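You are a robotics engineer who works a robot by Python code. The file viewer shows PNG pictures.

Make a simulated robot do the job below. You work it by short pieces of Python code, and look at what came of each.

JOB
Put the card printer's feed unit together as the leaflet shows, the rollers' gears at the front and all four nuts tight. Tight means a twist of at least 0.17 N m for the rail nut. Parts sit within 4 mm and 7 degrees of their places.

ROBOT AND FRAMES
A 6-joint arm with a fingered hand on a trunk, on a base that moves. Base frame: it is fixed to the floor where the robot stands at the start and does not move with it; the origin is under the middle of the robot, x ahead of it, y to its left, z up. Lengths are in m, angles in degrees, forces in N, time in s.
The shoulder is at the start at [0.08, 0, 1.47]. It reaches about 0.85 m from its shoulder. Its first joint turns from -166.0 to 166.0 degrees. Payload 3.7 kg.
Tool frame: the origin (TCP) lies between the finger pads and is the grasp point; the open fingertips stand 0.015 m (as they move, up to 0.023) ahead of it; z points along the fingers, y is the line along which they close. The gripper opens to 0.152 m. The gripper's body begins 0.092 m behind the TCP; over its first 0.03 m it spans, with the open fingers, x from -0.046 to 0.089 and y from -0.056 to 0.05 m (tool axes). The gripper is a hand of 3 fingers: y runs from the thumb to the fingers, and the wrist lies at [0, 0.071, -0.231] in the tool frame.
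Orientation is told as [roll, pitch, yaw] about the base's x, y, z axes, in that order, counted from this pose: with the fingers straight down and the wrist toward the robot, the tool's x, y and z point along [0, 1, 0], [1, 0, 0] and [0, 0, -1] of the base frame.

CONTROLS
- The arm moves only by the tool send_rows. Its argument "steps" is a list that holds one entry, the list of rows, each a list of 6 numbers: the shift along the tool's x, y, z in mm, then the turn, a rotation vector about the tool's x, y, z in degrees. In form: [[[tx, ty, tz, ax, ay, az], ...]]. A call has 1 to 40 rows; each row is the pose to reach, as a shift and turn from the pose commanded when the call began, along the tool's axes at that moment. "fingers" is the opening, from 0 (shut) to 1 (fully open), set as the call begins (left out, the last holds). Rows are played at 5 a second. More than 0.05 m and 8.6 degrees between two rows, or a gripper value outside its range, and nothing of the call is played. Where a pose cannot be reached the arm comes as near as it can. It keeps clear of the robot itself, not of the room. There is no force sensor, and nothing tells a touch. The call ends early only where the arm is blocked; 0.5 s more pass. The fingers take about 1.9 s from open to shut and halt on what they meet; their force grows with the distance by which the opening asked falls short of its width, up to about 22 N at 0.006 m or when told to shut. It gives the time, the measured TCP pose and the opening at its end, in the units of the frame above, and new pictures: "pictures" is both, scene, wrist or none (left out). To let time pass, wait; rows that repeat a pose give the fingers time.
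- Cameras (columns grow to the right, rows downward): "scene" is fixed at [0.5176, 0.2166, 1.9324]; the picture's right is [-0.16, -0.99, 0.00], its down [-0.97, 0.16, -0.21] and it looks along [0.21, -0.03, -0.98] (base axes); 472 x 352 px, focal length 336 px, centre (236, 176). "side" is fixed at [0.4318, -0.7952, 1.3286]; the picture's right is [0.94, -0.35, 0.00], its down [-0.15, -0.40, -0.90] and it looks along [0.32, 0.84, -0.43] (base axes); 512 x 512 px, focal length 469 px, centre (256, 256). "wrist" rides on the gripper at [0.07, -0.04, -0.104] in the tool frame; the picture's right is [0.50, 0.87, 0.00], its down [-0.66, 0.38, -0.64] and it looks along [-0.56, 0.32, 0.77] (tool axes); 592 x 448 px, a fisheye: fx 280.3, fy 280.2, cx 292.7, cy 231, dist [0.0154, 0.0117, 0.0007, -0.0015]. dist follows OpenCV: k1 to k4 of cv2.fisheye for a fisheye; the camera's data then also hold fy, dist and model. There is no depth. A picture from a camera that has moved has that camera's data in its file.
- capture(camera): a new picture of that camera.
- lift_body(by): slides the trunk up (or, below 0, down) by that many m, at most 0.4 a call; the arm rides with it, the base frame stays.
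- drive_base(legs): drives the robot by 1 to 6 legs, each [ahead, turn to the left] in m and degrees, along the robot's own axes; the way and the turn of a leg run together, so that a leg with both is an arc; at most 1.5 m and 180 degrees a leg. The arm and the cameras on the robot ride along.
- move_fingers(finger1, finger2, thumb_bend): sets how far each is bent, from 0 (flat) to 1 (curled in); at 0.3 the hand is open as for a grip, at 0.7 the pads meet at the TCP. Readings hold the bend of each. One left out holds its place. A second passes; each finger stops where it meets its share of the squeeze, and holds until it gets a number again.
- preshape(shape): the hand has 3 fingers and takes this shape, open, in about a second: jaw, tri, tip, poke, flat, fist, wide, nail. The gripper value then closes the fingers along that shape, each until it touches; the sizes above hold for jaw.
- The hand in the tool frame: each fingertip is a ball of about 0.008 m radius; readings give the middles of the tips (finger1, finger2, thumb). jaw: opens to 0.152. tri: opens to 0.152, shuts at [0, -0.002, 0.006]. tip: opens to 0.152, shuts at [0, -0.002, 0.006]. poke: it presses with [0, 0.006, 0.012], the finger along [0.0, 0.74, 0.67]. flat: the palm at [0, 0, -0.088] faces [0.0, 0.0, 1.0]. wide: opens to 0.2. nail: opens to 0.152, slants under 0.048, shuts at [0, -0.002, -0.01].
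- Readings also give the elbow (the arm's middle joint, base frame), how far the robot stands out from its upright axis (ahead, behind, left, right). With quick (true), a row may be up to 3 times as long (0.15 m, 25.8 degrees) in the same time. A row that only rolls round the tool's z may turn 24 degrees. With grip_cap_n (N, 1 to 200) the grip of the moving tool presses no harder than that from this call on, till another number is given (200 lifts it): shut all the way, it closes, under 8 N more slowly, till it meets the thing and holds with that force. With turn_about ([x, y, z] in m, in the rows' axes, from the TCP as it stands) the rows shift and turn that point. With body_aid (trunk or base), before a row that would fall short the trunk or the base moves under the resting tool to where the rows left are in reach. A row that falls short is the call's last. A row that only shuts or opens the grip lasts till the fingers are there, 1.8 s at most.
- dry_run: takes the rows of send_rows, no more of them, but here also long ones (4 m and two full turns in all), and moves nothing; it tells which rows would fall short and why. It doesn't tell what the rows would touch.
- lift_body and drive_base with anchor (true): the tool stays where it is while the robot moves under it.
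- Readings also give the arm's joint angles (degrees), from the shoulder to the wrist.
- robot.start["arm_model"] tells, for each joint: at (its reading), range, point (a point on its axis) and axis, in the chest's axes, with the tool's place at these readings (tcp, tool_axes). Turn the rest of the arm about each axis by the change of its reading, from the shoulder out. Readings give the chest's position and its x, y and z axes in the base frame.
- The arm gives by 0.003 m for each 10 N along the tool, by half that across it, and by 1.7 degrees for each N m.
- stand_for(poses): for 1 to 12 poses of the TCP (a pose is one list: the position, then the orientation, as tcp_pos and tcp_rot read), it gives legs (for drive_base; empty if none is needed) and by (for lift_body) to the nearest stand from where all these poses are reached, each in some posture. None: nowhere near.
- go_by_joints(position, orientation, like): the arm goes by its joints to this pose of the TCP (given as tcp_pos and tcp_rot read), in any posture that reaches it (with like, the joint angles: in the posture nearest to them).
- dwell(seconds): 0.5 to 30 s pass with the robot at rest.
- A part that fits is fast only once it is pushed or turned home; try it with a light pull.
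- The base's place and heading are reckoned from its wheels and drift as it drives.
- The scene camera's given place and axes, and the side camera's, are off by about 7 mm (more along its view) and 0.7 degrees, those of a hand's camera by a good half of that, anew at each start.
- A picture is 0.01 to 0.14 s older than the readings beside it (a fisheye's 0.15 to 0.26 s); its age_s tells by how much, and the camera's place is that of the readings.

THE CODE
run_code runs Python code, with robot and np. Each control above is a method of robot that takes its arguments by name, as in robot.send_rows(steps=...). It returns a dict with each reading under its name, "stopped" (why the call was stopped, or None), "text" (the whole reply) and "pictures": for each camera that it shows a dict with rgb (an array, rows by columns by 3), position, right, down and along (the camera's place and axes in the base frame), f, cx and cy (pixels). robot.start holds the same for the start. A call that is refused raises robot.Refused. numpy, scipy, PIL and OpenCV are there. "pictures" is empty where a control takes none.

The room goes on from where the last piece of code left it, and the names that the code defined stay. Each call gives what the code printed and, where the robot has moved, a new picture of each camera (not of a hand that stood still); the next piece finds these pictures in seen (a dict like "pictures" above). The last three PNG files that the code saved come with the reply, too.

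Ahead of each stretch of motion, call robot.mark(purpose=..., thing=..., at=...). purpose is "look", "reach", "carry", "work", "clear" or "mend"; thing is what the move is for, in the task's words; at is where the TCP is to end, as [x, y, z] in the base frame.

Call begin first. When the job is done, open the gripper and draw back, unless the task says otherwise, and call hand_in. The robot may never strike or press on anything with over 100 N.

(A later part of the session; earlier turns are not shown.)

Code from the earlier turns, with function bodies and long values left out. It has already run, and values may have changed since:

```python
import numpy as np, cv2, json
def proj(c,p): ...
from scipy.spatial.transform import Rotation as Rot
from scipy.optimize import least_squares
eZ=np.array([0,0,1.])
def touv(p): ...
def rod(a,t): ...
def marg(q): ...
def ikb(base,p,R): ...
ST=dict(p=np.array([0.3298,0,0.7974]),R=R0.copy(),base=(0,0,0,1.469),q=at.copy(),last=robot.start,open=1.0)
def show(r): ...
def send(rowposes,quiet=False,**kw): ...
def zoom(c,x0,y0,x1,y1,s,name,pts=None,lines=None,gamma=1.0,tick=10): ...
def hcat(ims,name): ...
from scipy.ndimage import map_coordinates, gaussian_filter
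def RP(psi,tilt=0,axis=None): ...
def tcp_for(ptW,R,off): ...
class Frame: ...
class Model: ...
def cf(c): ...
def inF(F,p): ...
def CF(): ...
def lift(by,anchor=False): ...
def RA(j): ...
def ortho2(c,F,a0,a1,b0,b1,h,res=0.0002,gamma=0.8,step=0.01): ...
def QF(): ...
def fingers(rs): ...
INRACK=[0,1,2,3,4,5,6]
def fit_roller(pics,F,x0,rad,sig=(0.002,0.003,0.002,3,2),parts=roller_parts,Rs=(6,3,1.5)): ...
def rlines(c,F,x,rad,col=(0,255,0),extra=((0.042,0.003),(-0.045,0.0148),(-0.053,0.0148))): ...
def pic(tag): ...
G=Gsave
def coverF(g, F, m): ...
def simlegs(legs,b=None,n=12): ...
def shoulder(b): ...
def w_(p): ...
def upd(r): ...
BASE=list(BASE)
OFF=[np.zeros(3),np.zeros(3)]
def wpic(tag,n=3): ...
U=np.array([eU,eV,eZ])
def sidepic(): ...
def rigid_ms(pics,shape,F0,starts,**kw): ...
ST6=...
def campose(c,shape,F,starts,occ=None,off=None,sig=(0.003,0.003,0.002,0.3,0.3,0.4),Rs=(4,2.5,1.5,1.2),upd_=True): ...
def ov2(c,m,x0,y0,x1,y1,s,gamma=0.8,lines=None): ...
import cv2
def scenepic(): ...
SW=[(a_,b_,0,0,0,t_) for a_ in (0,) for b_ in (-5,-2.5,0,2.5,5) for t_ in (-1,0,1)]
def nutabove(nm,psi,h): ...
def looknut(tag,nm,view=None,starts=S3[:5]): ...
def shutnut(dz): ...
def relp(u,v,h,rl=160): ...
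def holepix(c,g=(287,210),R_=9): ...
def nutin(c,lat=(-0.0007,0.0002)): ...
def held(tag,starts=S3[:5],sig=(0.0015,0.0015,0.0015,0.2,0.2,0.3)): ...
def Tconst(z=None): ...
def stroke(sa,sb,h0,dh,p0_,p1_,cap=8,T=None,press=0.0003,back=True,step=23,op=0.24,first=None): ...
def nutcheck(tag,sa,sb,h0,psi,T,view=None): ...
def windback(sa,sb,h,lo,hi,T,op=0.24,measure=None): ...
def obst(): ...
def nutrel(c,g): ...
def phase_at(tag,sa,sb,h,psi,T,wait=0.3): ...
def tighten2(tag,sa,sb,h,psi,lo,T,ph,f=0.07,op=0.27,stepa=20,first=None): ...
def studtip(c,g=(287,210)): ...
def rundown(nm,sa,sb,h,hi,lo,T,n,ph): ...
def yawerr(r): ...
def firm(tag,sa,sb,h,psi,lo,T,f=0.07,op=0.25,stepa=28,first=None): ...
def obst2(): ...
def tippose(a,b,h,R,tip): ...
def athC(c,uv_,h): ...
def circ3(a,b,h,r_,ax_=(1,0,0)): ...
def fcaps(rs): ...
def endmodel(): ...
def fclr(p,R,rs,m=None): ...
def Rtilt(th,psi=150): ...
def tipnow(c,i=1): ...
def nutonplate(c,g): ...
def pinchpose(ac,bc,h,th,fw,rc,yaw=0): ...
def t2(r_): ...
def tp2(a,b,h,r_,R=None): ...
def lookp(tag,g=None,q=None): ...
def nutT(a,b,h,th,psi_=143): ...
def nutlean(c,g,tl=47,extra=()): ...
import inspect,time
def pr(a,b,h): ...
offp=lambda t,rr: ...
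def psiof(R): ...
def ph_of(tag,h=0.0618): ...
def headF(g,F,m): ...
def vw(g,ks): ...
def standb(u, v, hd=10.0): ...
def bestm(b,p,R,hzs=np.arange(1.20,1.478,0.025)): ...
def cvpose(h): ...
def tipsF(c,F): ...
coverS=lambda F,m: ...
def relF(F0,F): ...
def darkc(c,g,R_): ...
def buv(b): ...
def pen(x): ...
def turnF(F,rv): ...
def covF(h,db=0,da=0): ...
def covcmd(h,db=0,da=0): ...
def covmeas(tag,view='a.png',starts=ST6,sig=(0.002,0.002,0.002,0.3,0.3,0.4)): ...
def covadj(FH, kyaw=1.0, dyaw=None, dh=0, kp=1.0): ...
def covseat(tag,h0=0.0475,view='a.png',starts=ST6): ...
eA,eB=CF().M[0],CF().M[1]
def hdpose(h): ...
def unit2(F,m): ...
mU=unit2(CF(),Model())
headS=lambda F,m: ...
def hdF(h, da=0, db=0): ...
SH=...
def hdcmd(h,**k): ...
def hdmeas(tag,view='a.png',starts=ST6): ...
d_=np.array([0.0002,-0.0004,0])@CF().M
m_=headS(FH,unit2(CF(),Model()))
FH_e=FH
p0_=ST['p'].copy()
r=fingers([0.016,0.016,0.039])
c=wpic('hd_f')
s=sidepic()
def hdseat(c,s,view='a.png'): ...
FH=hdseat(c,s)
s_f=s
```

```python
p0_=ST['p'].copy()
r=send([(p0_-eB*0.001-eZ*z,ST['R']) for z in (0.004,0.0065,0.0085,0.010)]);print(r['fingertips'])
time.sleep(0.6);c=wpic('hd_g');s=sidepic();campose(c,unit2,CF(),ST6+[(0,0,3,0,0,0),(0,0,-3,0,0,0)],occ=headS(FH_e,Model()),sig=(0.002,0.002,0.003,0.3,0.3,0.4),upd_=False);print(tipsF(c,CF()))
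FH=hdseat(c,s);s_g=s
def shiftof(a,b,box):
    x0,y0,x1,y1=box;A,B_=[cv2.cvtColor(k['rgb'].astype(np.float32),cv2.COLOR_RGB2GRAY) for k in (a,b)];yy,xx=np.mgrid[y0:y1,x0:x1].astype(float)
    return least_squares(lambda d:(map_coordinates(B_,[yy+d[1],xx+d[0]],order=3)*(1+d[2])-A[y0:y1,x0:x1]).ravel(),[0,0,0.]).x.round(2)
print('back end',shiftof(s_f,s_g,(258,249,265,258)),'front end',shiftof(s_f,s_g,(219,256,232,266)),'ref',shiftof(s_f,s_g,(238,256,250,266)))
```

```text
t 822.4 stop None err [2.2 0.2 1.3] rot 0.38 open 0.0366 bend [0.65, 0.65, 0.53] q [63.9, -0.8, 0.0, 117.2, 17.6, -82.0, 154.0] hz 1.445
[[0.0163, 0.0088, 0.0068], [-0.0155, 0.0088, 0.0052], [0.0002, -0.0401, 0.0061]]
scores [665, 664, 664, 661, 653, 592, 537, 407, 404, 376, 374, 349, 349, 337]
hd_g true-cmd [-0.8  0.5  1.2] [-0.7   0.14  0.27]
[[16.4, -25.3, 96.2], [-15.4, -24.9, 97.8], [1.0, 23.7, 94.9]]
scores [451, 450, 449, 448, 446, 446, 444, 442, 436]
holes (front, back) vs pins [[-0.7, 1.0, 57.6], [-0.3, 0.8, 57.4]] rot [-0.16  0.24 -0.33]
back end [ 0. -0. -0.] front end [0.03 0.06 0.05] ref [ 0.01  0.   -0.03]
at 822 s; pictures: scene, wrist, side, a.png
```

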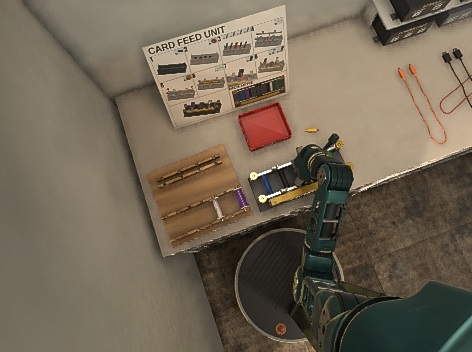

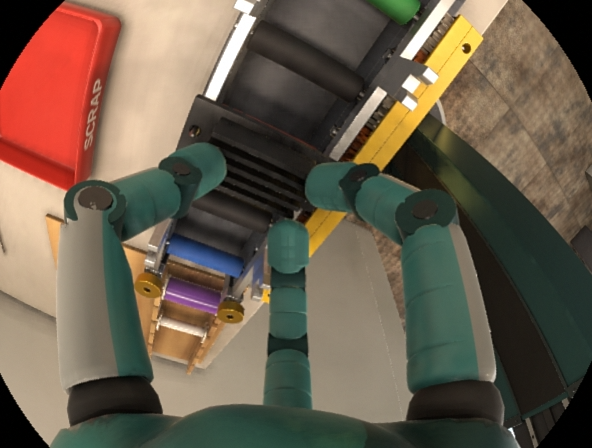

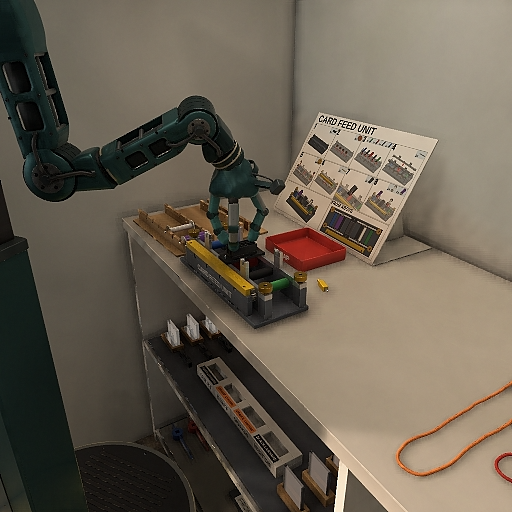

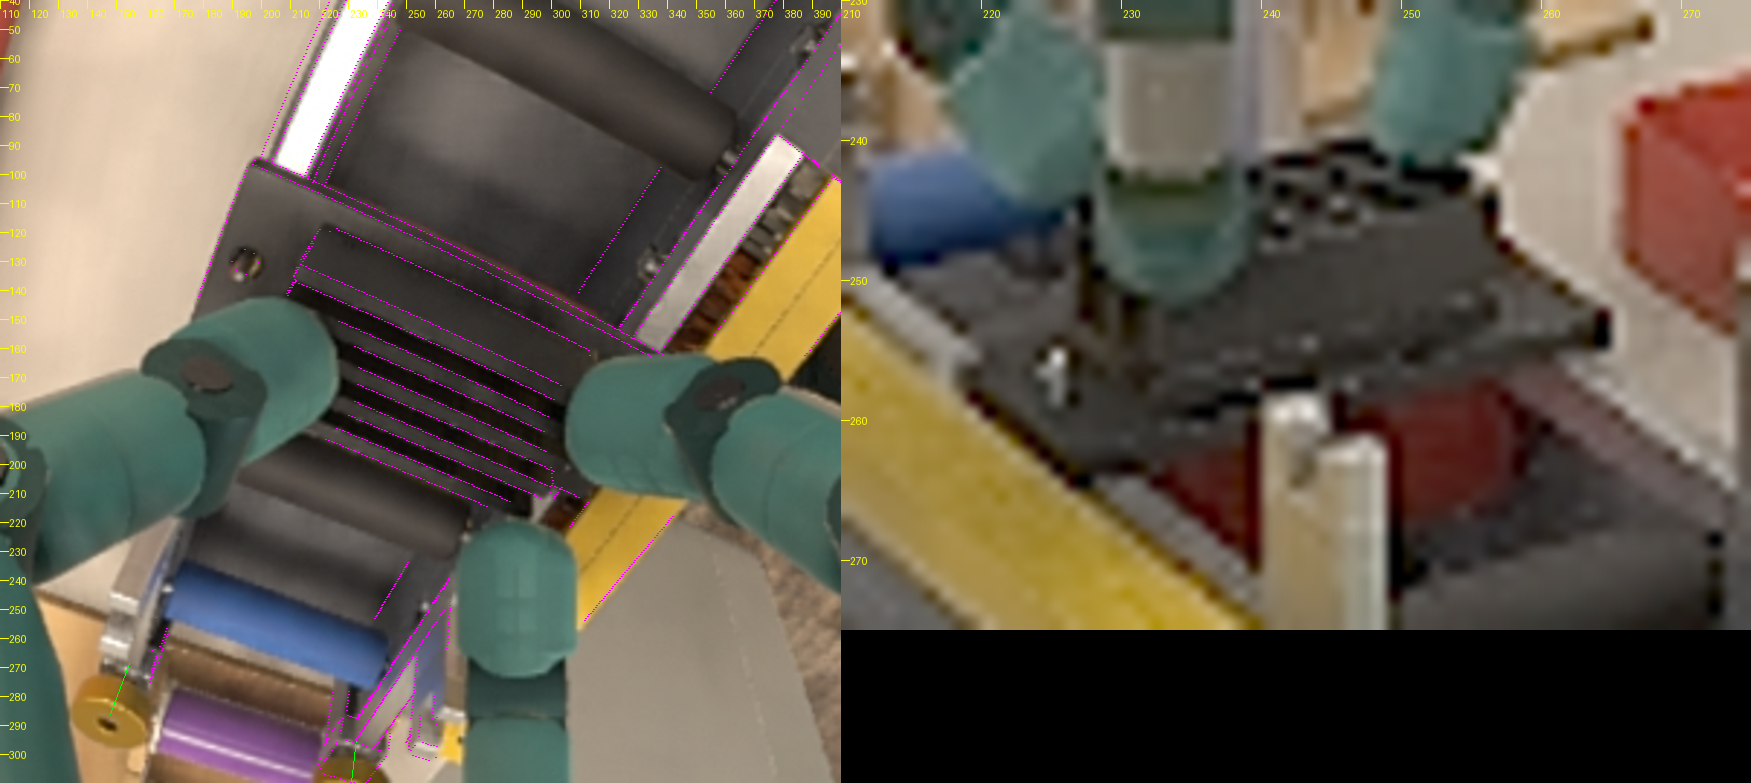

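```python
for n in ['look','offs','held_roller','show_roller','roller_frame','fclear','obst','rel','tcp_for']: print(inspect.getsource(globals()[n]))
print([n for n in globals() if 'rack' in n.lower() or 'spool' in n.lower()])
sc=scenepic();s=sidepic()
k=pic('hd_low')
P_=np.array([QF()(RA(j),b_,0.0214) for j in (0,2) for b_ in (-0.045,-0.032,0.032,0.045)])
hcat([zoom(sc,200,180,260,230,14,None,pts=proj(cf(sc),P_),gamma=0.8),zoom(c,135,255,245,365,6.4,None,pts=proj(cf(c),P_),gamma=0.8)],'a.png')
hcat([zoom(pic('cv_hov'),0,130,130,280,5,None,pts=proj(cf(pic('cv_hov')),P_)),zoom(s,155,205,235,260,12,None,pts=proj(cf(s),P_))],'b.png')
```

```text
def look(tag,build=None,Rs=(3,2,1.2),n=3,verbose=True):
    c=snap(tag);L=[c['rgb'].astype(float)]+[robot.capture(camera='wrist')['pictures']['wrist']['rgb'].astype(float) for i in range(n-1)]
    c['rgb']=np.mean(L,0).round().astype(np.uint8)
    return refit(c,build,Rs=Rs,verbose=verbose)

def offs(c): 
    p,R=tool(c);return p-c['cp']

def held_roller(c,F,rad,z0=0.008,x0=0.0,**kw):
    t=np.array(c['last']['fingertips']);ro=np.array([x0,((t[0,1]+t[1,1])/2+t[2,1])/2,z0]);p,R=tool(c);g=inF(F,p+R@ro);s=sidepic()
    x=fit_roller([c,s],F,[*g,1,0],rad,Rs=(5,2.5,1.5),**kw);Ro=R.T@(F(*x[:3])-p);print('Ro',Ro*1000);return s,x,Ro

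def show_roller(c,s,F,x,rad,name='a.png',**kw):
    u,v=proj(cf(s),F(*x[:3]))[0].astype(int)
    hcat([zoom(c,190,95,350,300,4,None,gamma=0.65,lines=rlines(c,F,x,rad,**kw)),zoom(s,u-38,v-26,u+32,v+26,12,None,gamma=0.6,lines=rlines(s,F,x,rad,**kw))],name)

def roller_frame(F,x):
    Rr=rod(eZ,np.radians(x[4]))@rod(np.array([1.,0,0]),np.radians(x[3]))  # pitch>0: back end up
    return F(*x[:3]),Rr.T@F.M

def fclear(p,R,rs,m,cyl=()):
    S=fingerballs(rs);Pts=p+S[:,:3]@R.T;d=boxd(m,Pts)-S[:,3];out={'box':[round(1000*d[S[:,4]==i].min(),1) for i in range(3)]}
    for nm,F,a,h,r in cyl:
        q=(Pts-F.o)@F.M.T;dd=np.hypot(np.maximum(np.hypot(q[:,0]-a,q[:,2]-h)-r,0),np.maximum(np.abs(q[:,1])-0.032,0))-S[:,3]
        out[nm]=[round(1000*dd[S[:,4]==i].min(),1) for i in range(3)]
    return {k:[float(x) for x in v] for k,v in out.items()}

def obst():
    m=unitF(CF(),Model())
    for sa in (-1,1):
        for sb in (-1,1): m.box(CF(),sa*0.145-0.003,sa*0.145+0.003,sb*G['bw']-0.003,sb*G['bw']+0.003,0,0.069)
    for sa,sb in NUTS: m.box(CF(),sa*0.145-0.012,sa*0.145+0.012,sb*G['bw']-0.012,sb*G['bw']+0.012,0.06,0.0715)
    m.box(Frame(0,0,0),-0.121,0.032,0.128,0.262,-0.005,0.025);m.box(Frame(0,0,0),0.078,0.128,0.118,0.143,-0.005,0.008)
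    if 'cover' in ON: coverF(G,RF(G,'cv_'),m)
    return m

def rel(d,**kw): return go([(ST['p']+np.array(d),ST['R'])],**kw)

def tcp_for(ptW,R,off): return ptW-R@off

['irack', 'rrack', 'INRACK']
at 822 s; pictures: a.png, b.png
```

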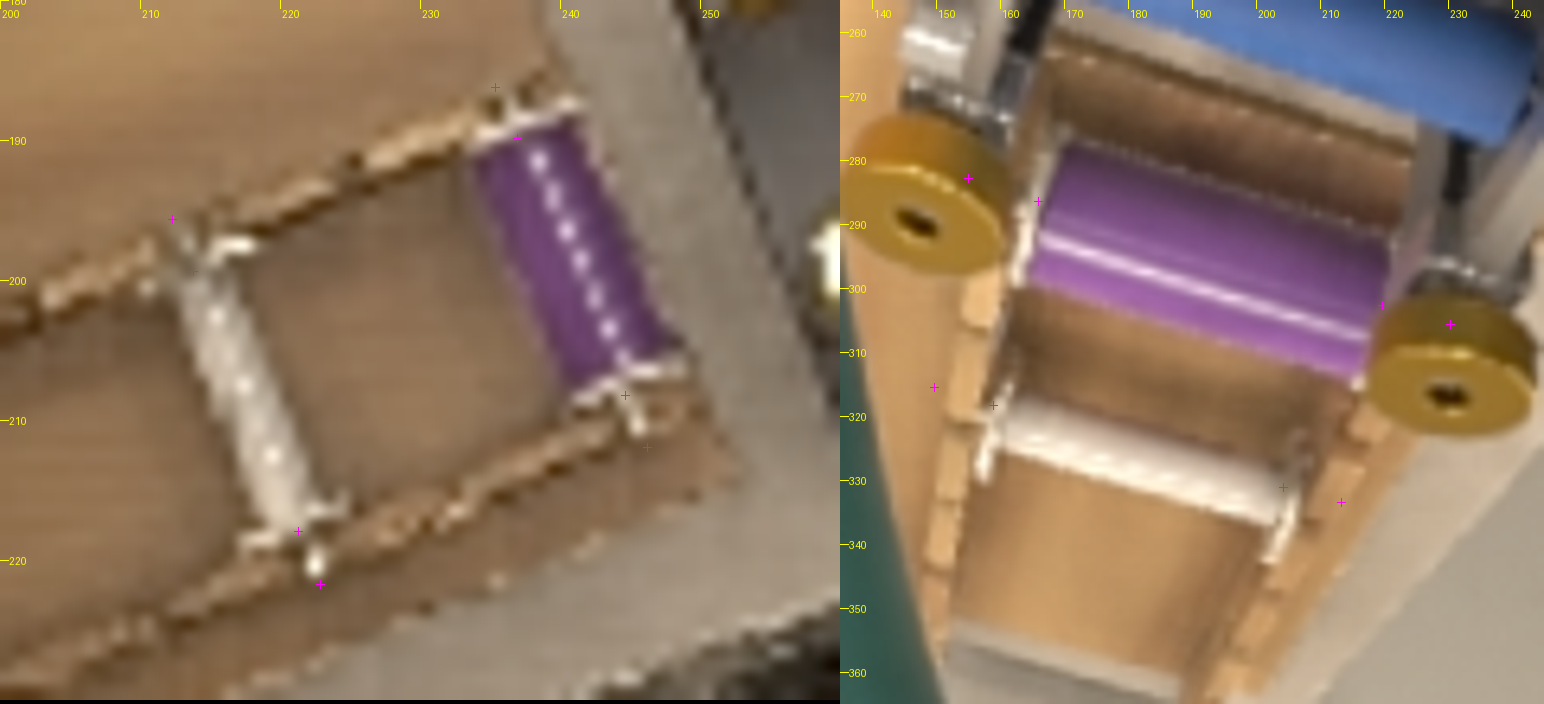

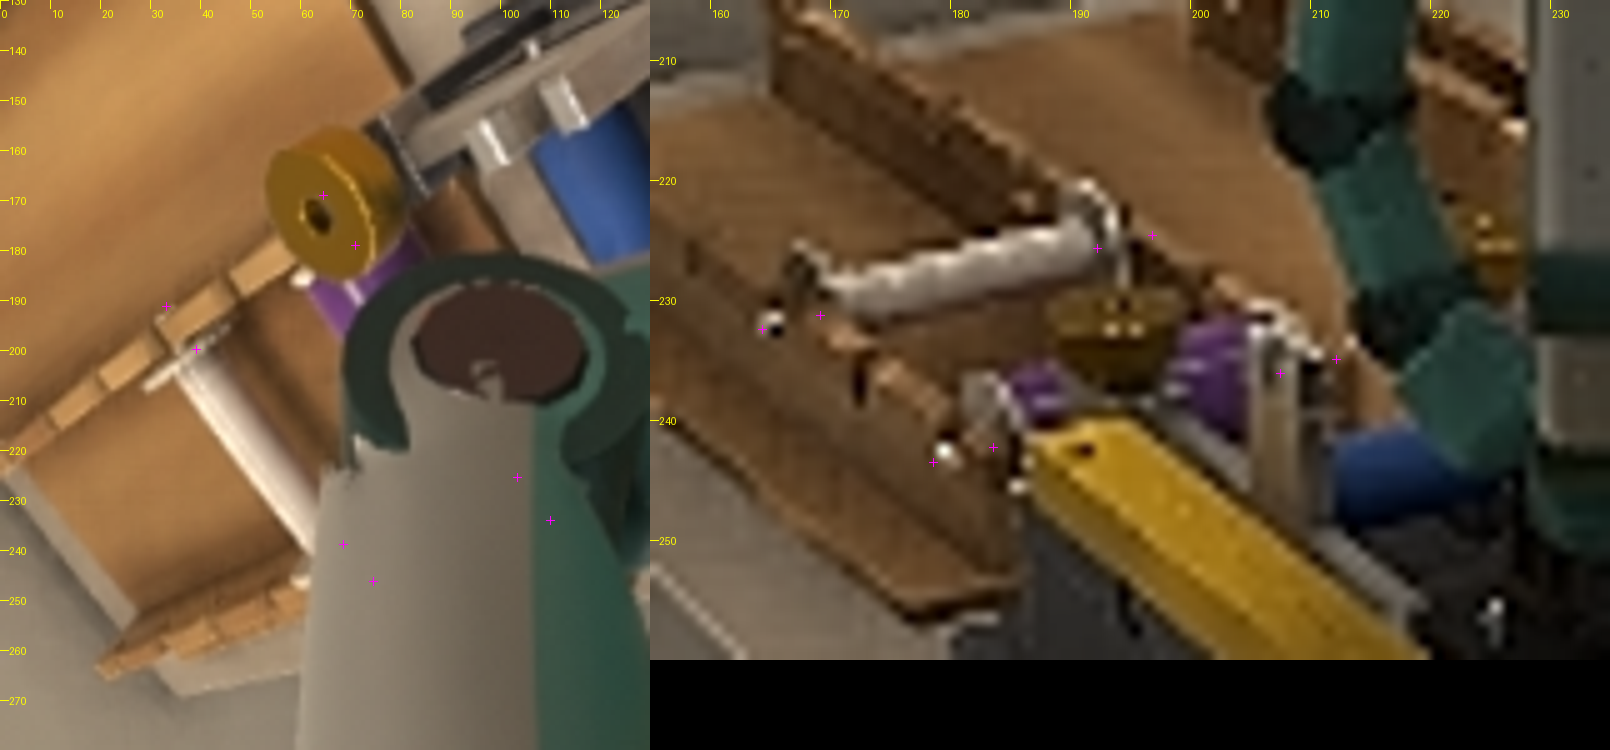

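```python
hcat([zoom(pic(t),100,20,480,340,2.3,None,gamma=0.8) for t in ('red_low','red_lift')],'a.png')
k=pic('red_low');ortho2(k,QF(),RA(2)-0.025,RA(0)+0.025,-0.06,0.06,0.0225,res=0.00015).save('b.png')
```

```text
at 822 s; pictures: a.png, b.png
```

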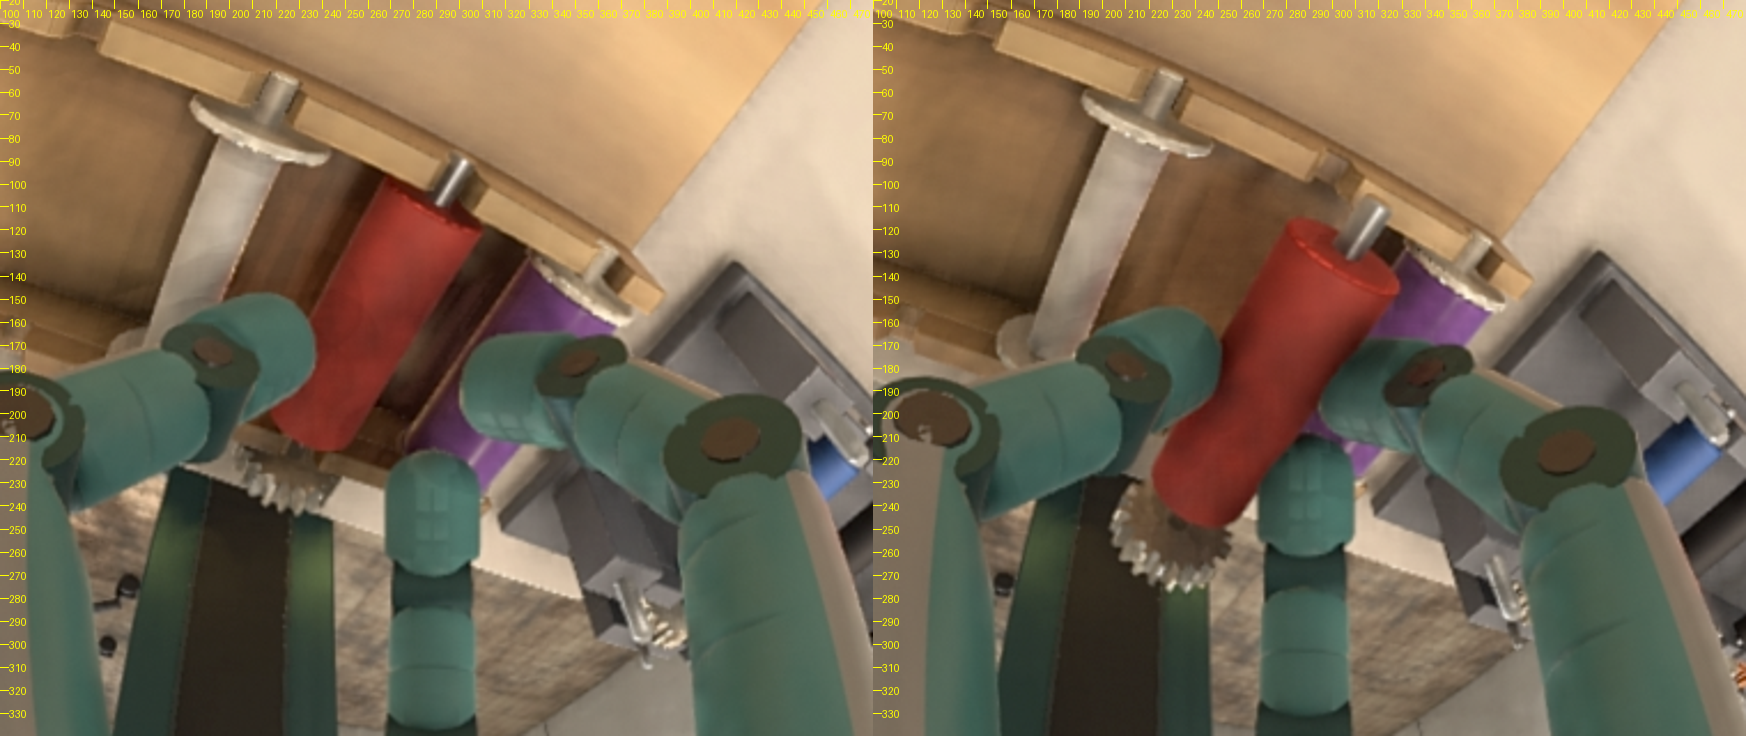

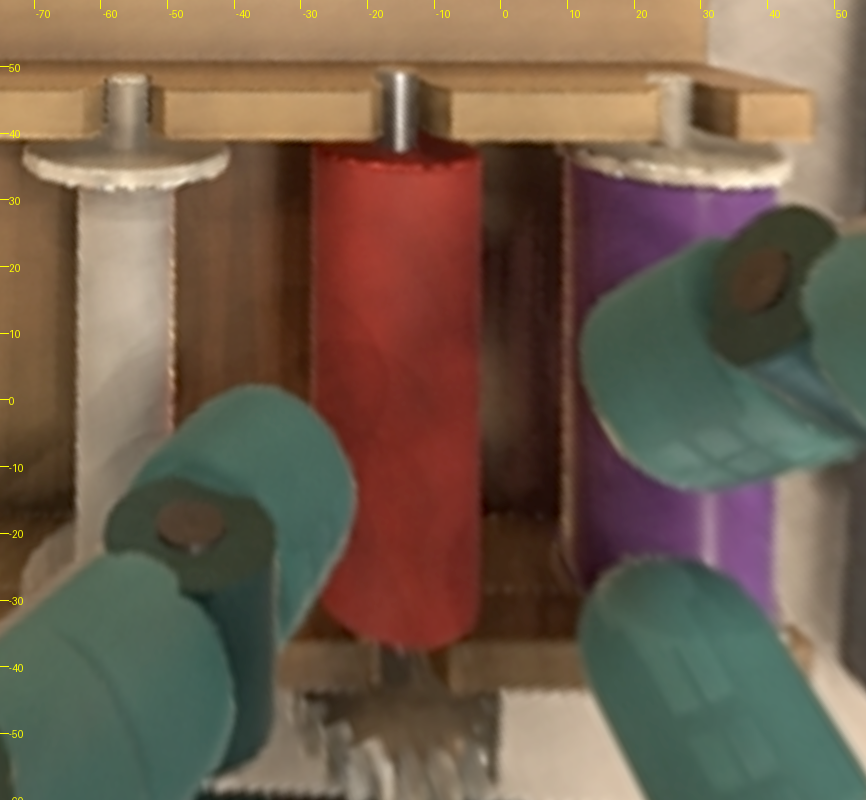

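```python
SRAD={0:0.0135,2:0.007}
def spool_parts(rad,side=False):
    if side: return [('sil',-0.027,0.027,rad,14),('arc',0.031,70,0.015,5),('arc',-0.031,70,0.015,5)]
    return [('sil',-0.027,0.027,rad,26),('arc',0.030,60,0.015,11),('arc',-0.032,60,0.015,11),('sil',0.034,0.042,0.003,4)]
SEX=((0.032,0.015),(0.030,0.015),(-0.032,0.015),(-0.030,0.015),(0.0435,0.003),(-0.0435,0.003))
XS={}
for j in (0,2):
    x=fit_roller([pic('hd_g'),pic('hd_f'),pic('cv_f'),sc,s],QF(),[RA(j)-0.002,0,0.0225,0,0],SRAD[j],sig=(0.003,0.003,0.002,1,1),parts=spool_parts,Rs=(4,2.5,1.5));XS[j]=x;print(RA(j),touv(QF()(*x[:3])))
L_=lambda k:sum([rlines(k,QF(),XS[j],SRAD[j],extra=SEX) for j in (0,2)],[])
hcat([zoom(sc,200,180,260,230,14,None,lines=L_(sc),gamma=0.8),zoom(c,135,255,245,365,6.4,None,lines=L_(c),gamma=0.8)],'a.png')
print({k:round(float(G[k]),4) for k in ('ua','uw','ut','unw','uh','und','qh','qw','nd','wt','wb','bh')})
ims=[]
for t,sa,sb in (('cv_f',1,-1),('cv_f',1,1),('hd_g',1,-1),('n4_t2_un',1,1)):
    k=pic(t);P_=np.array([CF()(sa*0.075+da,(0.0385 if sb>0 else -0.0375)+db,h) for da in (-0.004,0.004) for db in (-0.0032,0.0032) for h in (0.0474+G['uh']-G['und'],0.0474+G['uh'])]);uv=proj(cf(k),P_);m_=uv.mean(0).astype(int);y0=max(0,m_[1]-45);ims.append(zoom(k,m_[0]-45,y0,m_[0]+45,y0+90,5,None,pts=uv,gamma=0.8))
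hcat(ims,'b.png')
```

```text
roller [31.   0.5 22.3 -0.2  0.4] [78, 79, 54, 38, 37]
0.029880188427330184 [-0.2023 -0.0101  0.0214]
roller [-49.9  -1.5  22.7   0.5   0.1] [71, 76, 39, 38, 38]
-0.050119811572669815 [-0.283  -0.016   0.0218]
{'ua': 0.075, 'uw': 0.01, 'ut': 0.0032, 'unw': 0.004, 'uh': 0.0431, 'und': 0.009, 'qh': 0.028, 'qw': 0.0382, 'nd': 0.009, 'wt': 0.011, 'wb': 0.006, 'bh': 0.0006}
at 822 s; pictures: a.png, b.png
```

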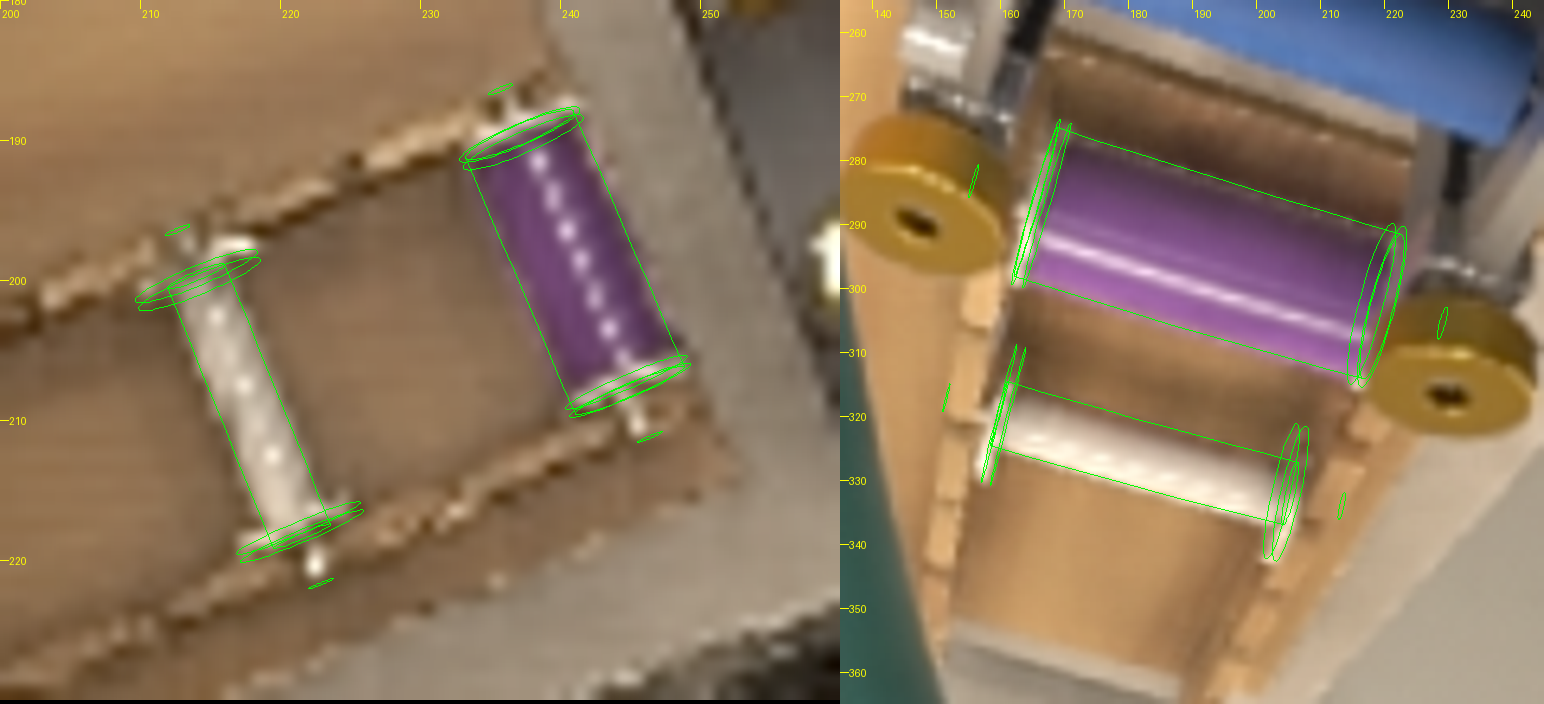

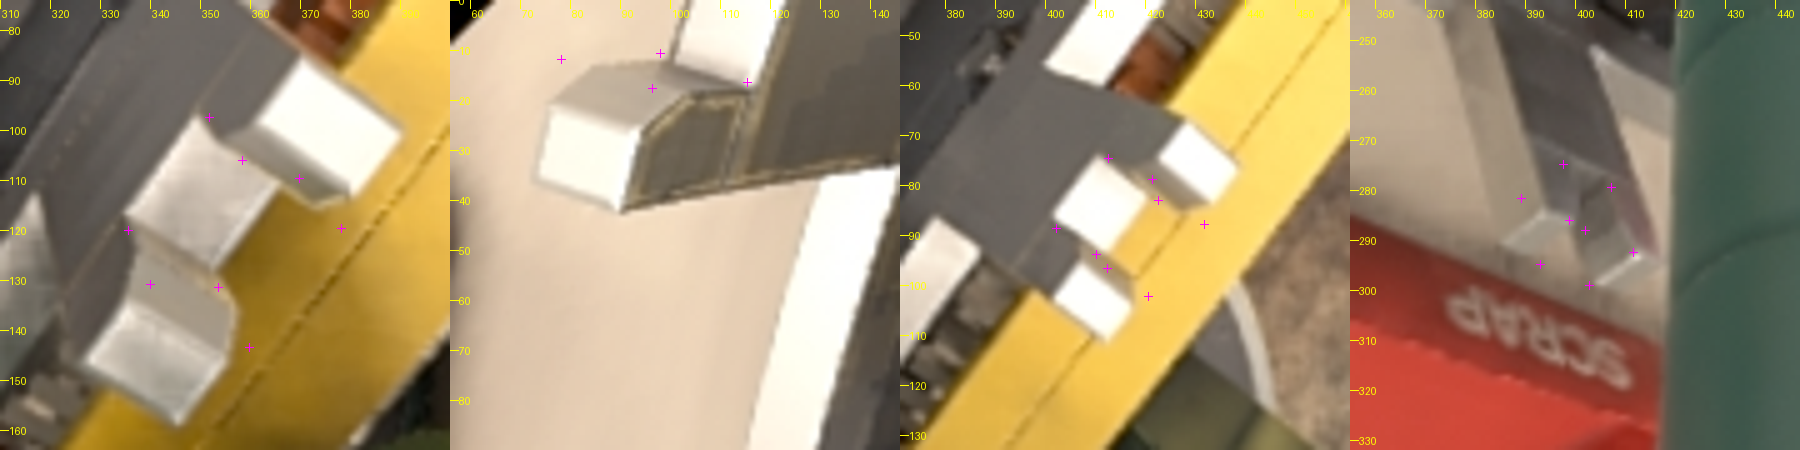

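```python
def allm(skip=()):
    m=obst();F2=Frame(0,0,0);F2.o=CF()(0.001,-0.0613,0.0474);F2.M=CF().M.copy();coverF(G,F2,m);m.box(CF(),-0.018,0.018,-0.045,0.045,0.05,0.0625);m.box(CF(),-0.0145,0.0145,-0.028,0.029,0.05,0.085)
    F=QF()
    for sb in (-1,1): m.box(F,RA(6)-0.02,RA(0)+0.02,sb*0.0382-0.004,sb*0.0382+0.004,0,0.028)
    m.box(F,RA(6)-0.02,RA(0)+0.02,-0.06,0.06,-0.01,0.0006)
    for j in INRACK:
        if j not in skip:
            for sb in (-1,1): m.box(F,RA(j)-0.015,RA(j)+0.015,sb*0.029,sb*0.033,0.005,0.0375)
            m.box(F,RA(j)-SRAD[j],RA(j)+SRAD[j],-0.03,0.03,0.005,0.0225+SRAD[j])
    return m
def flclr(p,R,rs,F,x):
    S=fcaps(rs);q=(p+S[:,:3]@R.T-F(*x[:3]))@F.M.T;d=np.hypot(np.maximum(np.hypot(q[:,0],q[:,2])-0.015,0),np.maximum(np.abs(np.abs(q[:,1])-0.031)-0.001,0))-S[:,3];return round(1000*d.min(),1)
m0=allm((0,));roP=np.array([0,-0.016,0.006]);rsP=[0.018,0.018,0.041]
def spR(F,tl): return rod(F.M[1],np.radians(tl))@RP(-90+np.degrees(np.arctan2(*(U@F.M[0])[1::-1])))
for tl in (0,-10,-15,-20,-25,-30):
    R=spR(QF(),tl);p=tcp_for(QF()(*XS[0][:3]),R,roP);q=ikb((*BASE,1.445),p,R)
    print(tl,[fclr(p+eZ*h,R,rsP,m0) for h in (0,0.02,0.04)],flclr(p,R,rsP,QF(),XS[0]),None if q is None else (round(marg(q)),round(q[3])))
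mAll=allm((0,2))
for a,rs,ro in ((-0.075,rsP,roP),(0.075,[0.017,0.017,0.029],np.array([0,-0.010,0.006]))):
  for tl in (10,0,-10,-20):
    R=spR(CF(),tl);p=tcp_for(CF()(a,0.0005,0.083),R,ro);q=ikb((*BASE,1.445),p,R)
    print(a,tl,fclr(p,R,rs,mAll),flclr(p,R,rs,CF(),[a,0,0.083]),None if q is None else (round(marg(q)),round(q[3])))
```

```text
0 [[-4.3, -7.5, 13.7], [-0.6, -3.4, 27.6], [4.5, 1.9, 39.6]] 6.4 (14, 96)
-10 [[4.4, 1.3, 9.1], [5.6, 3.1, 25.9], [8.9, 6.6, 36.4]] 6.4 (16, 99)
-15 [[5.7, 5.7, 6.9], [8.2, 5.8, 25.2], [11.6, 9.1, 34.9]] 6.4 (16, 99)
-20 [[6.4, 7.1, 4.7], [10.3, 7.7, 24.7], [14.5, 11.1, 33.5]] 6.4 (17, 99)
-25 [[7.3, 8.0, 2.5], [12.4, 9.8, 22.5], [16.9, 12.8, 32.1]] 6.4 (17, 98)
-30 [[8.3, 9.0, 0.4], [14.7, 12.1, 20.4], [19.2, 14.3, 30.9]] 6.4 (17, 96)
-0.075 10 [13.5, 12.9, 28.0] 6.1 (-8, 91)
-0.075 0 [12.9, 12.3, 25.8] 6.1 (-6, 99)
-0.075 -10 [12.0, 11.4, 21.3] 6.1 (-4, 105)
-0.075 -20 [11.6, 11.0, 17.0] 6.1 (-2, 108)
0.075 10 [8.5, 7.9, 25.8] 1.4 (-12, 65)
0.075 0 [7.6, 7.0, 20.8] 1.4 (-11, 78)
0.075 -10 [6.9, 6.3, 16.1] 1.4 (-9, 88)
0.075 -20 [6.7, 6.2, 9.8] 1.4 (-5, 95)
at 822 s; pictures: none, as the robot has not moved
```

```python
roW=np.array([0,-0.010,0.006]);rsW=[0.017,0.017,0.029]
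for a,rs,ro in ((-0.075,rsP,roP),(0.075,rsW,roW)):
  for tl in (-10,-20,-25,-30,-35,-40):
    R=spR(CF(),tl);out=[]
    for h in (0.083,0.10,0.115):
        p=tcp_for(CF()(a,0.0005,h),R,ro);q=ikb((*BASE,1.477),p,R);out.append(None if q is None else (round(marg(q),1),round(q[5])))
    p=tcp_for(CF()(a,0.0005,0.083),R,ro);print(a,tl,fclr(p,R,rs,mAll),out)
mW=allm((0,2))
for tl in (0,-15,-20,-25,-30,-35):
    R=spR(QF(),tl);p=tcp_for(QF()(*XS[2][:3]),R,roW);q=ikb((*BASE,1.477),p,R);R2=spR(QF(),tl);q2=ikb((*BASE,1.477),tcp_for(QF()(*XS[0][:3]),R,roP),R)
    print(tl,fclr(p,R,rsW,mW),flclr(p,R,rsW,QF(),XS[2]),round(marg(q)),round(marg(q2)))
print(robot.start['arm_model'])
```

```text
-0.075 -10 [12.0, 11.4, 21.3] [(np.float64(1.3), -114), (np.float64(-1.7), -117), (np.float64(-4.4), -119)]
-0.075 -20 [11.6, 11.0, 17.0] [(np.float64(4.2), -111), (np.float64(0.9), -114), (np.float64(-2.1), -117)]
-0.075 -25 [11.5, 11.0, 15.0] [(np.float64(5.8), -109), (np.float64(2.3), -113), (np.float64(-0.8), -116)]
-0.075 -30 [11.5, 11.1, 13.1] [(np.float64(7.2), -108), (np.float64(3.7), -111), (np.float64(0.5), -114)]
-0.075 -35 [11.7, 11.2, 11.4] [(np.float64(8.7), -106), (np.float64(5.1), -110), (np.float64(1.9), -113)]
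-0.075 -40 [12.0, 11.5, 10.1] [(np.float64(10.1), -105), (np.float64(6.5), -109), (np.float64(3.3), -112)]
0.075 -10 [6.9, 6.3, 16.1] [(np.float64(-3.1), -118), (np.float64(-6.3), -121), (np.float64(-9.0), -124)]
0.075 -20 [6.7, 6.2, 9.8] [(np.float64(0.8), -114), (np.float64(-2.5), -118), (np.float64(-5.4), -120)]
0.075 -25 [6.9, 6.3, 6.1] [(np.float64(3.3), -112), (np.float64(-0.2), -115), (np.float64(-3.2), -118)]
0.075 -30 [7.1, 6.6, 2.1] [(np.float64(6.0), -109), (np.float64(2.5), -113), (np.float64(-0.6), -116)]
0.075 -35 [7.4, 7.0, -2.1] [(np.float64(8.9), -106), (np.float64(5.3), -110), (np.float64(2.2), -113)]
0.075 -40 [7.8, 7.4, -6.4] [(np.float64(12.0), -103), (np.float64(8.4), -107), (np.float64(5.2), -110)]
0 [-0.4, -2.2, 13.8] 1.7 29 19
-15 [4.5, 2.4, 8.5] 1.7 30 23
-20 [5.8, 3.7, 6.8] 1.7 29 23
-25 [7.0, 4.9, 5.1] 1.7 29 24
-30 [8.0, 5.9, 3.5] 1.7 28 24
-35 [9.0, 6.8, 1.9] 1.7 28 24
{'at': [0.0, 7.49, 0.0, 66.17, -0.02, -113.66, -0.05], 'range': [[-164.0, 164.0], [-66.0, 124.0], [0.0, 0.0], [2.0, 147.0], [-164.0, 164.0], [-115.0, 55.0], [-172.0, 172.0]], 'point': [[0.08, 0.0, 0.0983], [0.08, 0.0, 0.0001], [0.0933, 0.0, -0.1015], [0.1592, 0.0, -0.3338], [0.2297, 0.0, -0.391], [0.4005, 0.0, -0.441], [0.3555, 0.0, -0.4947]], 'axis': [[0.0, 0.0, -1.0], [0.0, -1.0, 0.0], [0.0, 0.0, 0.0], [0.0, -1.0, 0.0], [0.9596, 0.0, -0.2813], [0.0001, -1.0, 0.0004], [-0.6428, -0.0004, -0.7661]], 'slides': [False, False, False, False, False, False, False], 'tcp': [0.3298, 0.0, -0.6716], 'tool_axes': [[-0.0008, 1.0, 0.0001], [1.0, 0.0008, 0.0], [0.0, 0.0001, -1.0]]}
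at 822 s; pictures: none, as the robot has not moved
```

```python
def spR(F,tl,pi=0): return rod(F.M[1],np.radians(tl))@rod(F.M[0],np.radians(pi))@RP(-90+np.degrees(np.arctan2(*(U@F.M[0])[1::-1])))
def mg(p,R,hz=1.477):
    q=ikb((*BASE,hz),p,R);return None if q is None else float(round(marg(q),1))
for a,rs,ro,j in ((-0.075,rsP,roP,0),(0.075,rsW,roW,2)):
  for pi in (4,7,10):
    for tl in (-15,-20,-25):
        R=spR(CF(),tl,pi);P=lambda h:tcp_for(CF()(a,0.0005,h),R,ro);Rq=spR(QF(),-20,pi);pq=tcp_for(QF()(*XS[j][:3]),Rq,ro)
        print(a,'pitch',pi,'tilt',tl,'place',fclr(P(0.083),R,rs,mAll),flclr(P(0.083),R,rs,CF(),[a,0.0005,0.083]),[mg(P(h),R) for h in (0.083,0.108,0.12)],'pick',fclr(pq,Rq,rs,m0 if j==0 else mW),mg(pq,Rq))
```

```text
-0.075 pitch 4 tilt -15 place [12.2, 10.8, 19.1] 6.0 [5.0, 0.2, -2.1] pick [7.4, 6.1, 4.7] 26.0
-0.075 pitch 4 tilt -20 place [12.1, 10.6, 17.0] 6.0 [6.6, 1.6, -0.8] pick [7.4, 6.1, 4.7] 26.0
-0.075 pitch 4 tilt -25 place [12.1, 10.5, 15.0] 6.0 [8.2, 3.1, 0.6] pick [7.4, 6.1, 4.7] 26.0
-0.075 pitch 7 tilt -15 place [12.6, 10.6, 19.1] 5.8 [6.8, 2.0, -0.3] pick [8.2, 5.4, 4.7] 28.4
-0.075 pitch 7 tilt -20 place [12.5, 10.3, 17.0] 5.8 [8.6, 3.5, 1.1] pick [8.2, 5.4, 4.7] 28.4
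-0.075 pitch 7 tilt -25 place [12.5, 10.2, 14.9] 5.8 [10.3, 5.1, 2.6] pick [8.2, 5.4, 4.7] 28.4
-0.075 pitch 10 tilt -15 place [13.1, 10.5, 19.1] 5.6 [8.8, 4.0, 1.7] pick [8.9, 4.7, 4.6] 30.9
-0.075 pitch 10 tilt -20 place [13.0, 10.2, 17.0] 5.6 [10.7, 5.6, 3.2] pick [8.9, 4.7, 4.6] 30.9
-0.075 pitch 10 tilt -25 place [13.0, 10.0, 14.9] 5.6 [12.5, 7.3, 4.8] pick [8.9, 4.7, 4.6] 30.9
0.075 pitch 4 tilt -15 place [7.6, 5.5, 13.1] 1.1 [-0.1, -4.8, -7.0] pick [7.3, 2.2, 6.8] 31.8
0.075 pitch 4 tilt -20 place [7.6, 5.4, 9.8] 1.1 [2.2, -2.7, -5.0] pick [7.3, 2.2, 6.8] 31.8
0.075 pitch 4 tilt -25 place [7.8, 5.5, 6.1] 1.1 [4.9, -0.2, -2.6] pick [7.3, 2.2, 6.8] 31.8
0.075 pitch 7 tilt -15 place [8.2, 5.1, 13.0] 0.7 [0.9, -3.8, -6.0] pick [8.4, 1.1, 6.8] 34.0
0.075 pitch 7 tilt -20 place [8.3, 5.0, 9.7] 0.7 [3.4, -1.5, -3.8] pick [8.4, 1.1, 6.8] 34.0
0.075 pitch 7 tilt -25 place [8.5, 5.0, 6.0] 0.7 [6.2, 1.1, -1.2] pick [8.4, 1.1, 6.8] 34.0
0.075 pitch 10 tilt -15 place [8.9, 4.8, 13.0] 0.4 [2.0, -2.6, -4.8] pick [9.4, -0.2, 6.8] 36.4
0.075 pitch 10 tilt -20 place [9.0, 4.6, 9.7] 0.4 [4.7, -0.2, -2.5] pick [9.4, -0.2, 6.8] 36.4
0.075 pitch 10 tilt -25 place [9.2, 4.5, 6.0] 0.4 [7.6, 2.6, 0.2] pick [9.4, -0.2, 6.8] 36.4
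at 822 s; pictures: none, as the robot has not moved
```

```python
B0=list(BASE)
for leg in ([0,-55],[0,-80],[-0.02,-70],[-0.04,-70],[-0.02,-90],[-0.03,-105]):
    P_=simlegs([leg]);b=P_[-1];front=max(buv(x)[1]+0.036*np.cos(np.radians(x[2]-9.88)) for x in P_);out=[]
    def mg2(p,R):
        q=ikb((*b,1.477),p,R);return None if q is None else int(round(marg(q)))
    for a,ro in ((-0.075,roP),(0.075,roW)):
        for tl in (-10,-20):
            R=spR(CF(),tl);out.append([mg2(tcp_for(CF()(a,0.0005,h),R,ro),R) for h in (0.083,0.108,0.125)])
    R=spR(QF(),-18);print(leg,shoulder(b)[:2].round(3),'front',round(front,4),out,[ (mg2(tcp_for(QF()(*XS[j][:3]),R,ro),R),int(ikb((*b,1.477),tcp_for(QF()(*XS[j][:3]),R,ro),R)[3])) for j,ro in ((0,roP),(2,roW))])
```

```text
[0, -55] [-0.063 -0.313] front -0.3522 [[7, 2, -1], [8, 3, 0], [-3, -7, -10], [1, -4, -7]] [(28, 89), (35, 80)]
[0, -80] [-0.034 -0.332] front -0.3522 [[10, 5, 2], [11, 6, 2], [0, -4, -7], [3, -1, -5]] [(31, 82), (38, 71)]
[-0.02, -70] [-0.045 -0.342] front -0.358 [[9, 5, 2], [10, 5, 2], [0, -4, -7], [4, -1, -4]] [(30, 81), (37, 71)]
[-0.04, -70] [-0.045 -0.361] front -0.3595 [[10, 6, 3], [11, 6, 3], [2, -2, -5], [5, 0, -3]] [(31, 77), (39, 66)]
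[-0.02, -90] [-0.029 -0.36 ] front -0.3573 [[12, 7, 4], [12, 7, 4], [3, -2, -5], [6, 1, -2]] [(32, 75), (40, 62)]
[-0.03, -105] [-0.024 -0.386] front -0.358 [[14, 9, 6], [14, 9, 6], [6, 1, -2], [8, 3, 0]] [(34, 67), (44, 53)]
at 822 s; pictures: none, as the robot has not moved
```

```python
for leg in ([-0.08,0],[-0.11,0],[-0.14,0],[-0.10,-25],[-0.12,-30]):
    P_=simlegs([leg]);b=P_[-1];out=[]
    def mg2(p,R):
        q=ikb((*b,1.477),p,R);return None if q is None else int(round(marg(q)))
    for a,ro in ((-0.075,roP),(0.075,roW)):
        for tl in (-10,-18):
            R=spR(CF(),tl);out.append([mg2(tcp_for(CF()(a,0.0005,h),R,ro),R) for h in (0.083,0.108,0.125)])
    R=spR(QF(),-18);print(leg,shoulder(b)[:2].round(3),out,[(lambda q:None if q is None else (int(marg(q)),int(q[3])))(ikb((*b,1.477),tcp_for(QF()(*XS[j][:3]),R,ro),R)) for j,ro in ((0,roP),(2,roW))])
```

```text
[-0.08, 0] [-0.091 -0.388] [[9, 5, 2], [10, 6, 2], [5, 0, -3], [7, 2, -1]] [(29, 74), (36, 66)]
[-0.11, 0] [-0.074 -0.413] [[12, 8, 5], [13, 9, 5], [8, 3, 0], [10, 5, 2]] [(32, 65), (40, 54)]
[-0.14, 0] [-0.057 -0.438] [[16, 11, 8], [17, 12, 9], [12, 7, 4], [13, 8, 5]] [(37, 54), (37, 39)]
[-0.1, -25] [-0.067 -0.401] [[12, 7, 4], [13, 8, 5], [6, 2, -1], [8, 4, 0]] [(31, 68), (39, 57)]
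[-0.12, -30] [-0.058 -0.42 ] [[14, 10, 7], [15, 10, 7], [9, 4, 1], [11, 6, 3]] [(34, 61), (43, 48)]
at 822 s; pictures: none, as the robot has not moved
```

```python
robot.mark(purpose='clear',thing='print head',at=(ST['p']+0.031*eZ).tolist())
r=lift(0.031);r0=r
RQ=spR(QF(),-18,2);pq=tcp_for(QF()(*XS[0][:3]),RQ,roP)
robot.mark(purpose='reach',thing='purple spool',at=pq.tolist())
rD=robot.drive_base(legs=[[-0.125,0]]);print(rD['stopped'],r0['robot x, y, heading'],rD['robot x, y, heading'])
b0,b1=[np.array(k['robot x, y, heading']) for k in (r0,rD)];dth=b1[2]-b0[2];c0,c1=[w_([*b[:2],0]) for b in (b0,b1)];Q=rod(eZ,np.radians(dth))
ST['p']=c1+Q@(ST['p']-c0);ST['R']=Q@ST['R'];BASE[:]=[BASE[0]+c1[0]-c0[0],BASE[1]+c1[1]-c0[1],BASE[2]+dth];upd(rD);show(rD);print(shoulder(BASE))
time.sleep(0.6);c=wpic('standD');OFF[0],OFF[1]=offp([-1,0.5,-2],[-0.8,0.1,0.3])
def unit3(F,m):
    unit2(F,m);F2=Frame(0,0,0);F2.o=F(-0.0005,0.0005,0.0574);F2.M=np.array([-F.M[1],F.M[0],F.M[2]]);headF(G,F2,m);return m
campose(c,unit3,CF(),ST6+SW,sig=(0.004,0.004,0.003,0.3,0.3,0.6))
ov2(c,unit3(CF(),Model()),0,0,592,448,2).save('a.png')
```

```text
t 823.4 stop None err [ 1.7 -1.  -1.5] rot 0.44 open 0.0376 bend [0.65, 0.65, 0.52] q [63.8, -0.7, 0.0, 117.0, 17.5, -82.2, 154.0] hz 1.4733
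None [0.3182, 0.026, 44.0] [0.2289, -0.0596, 43.6]
t 824.8 stop None err [ 3.8  1.6 -1.9] rot 0.5 open 0.0376 bend [0.65, 0.65, 0.52] q [63.8, -0.7, 0.0, 117.0, 17.5, -82.2, 154.1] hz 1.4734
[-0.0664 -0.4241  0.    ]
scores [815, 815, 815, 814, 813, 812, 809, 793, 729, 670, 668, 588, 581, 579, 578, 575, 507, 495, 472, 468, 456, 436, 395, 357, 328, 309, 214]
standD true-cmd [-1.3 -0.2  1.1] [-1.13 -0.38  0.44]
at 825 s; pictures: scene, wrist, side, a.png
```

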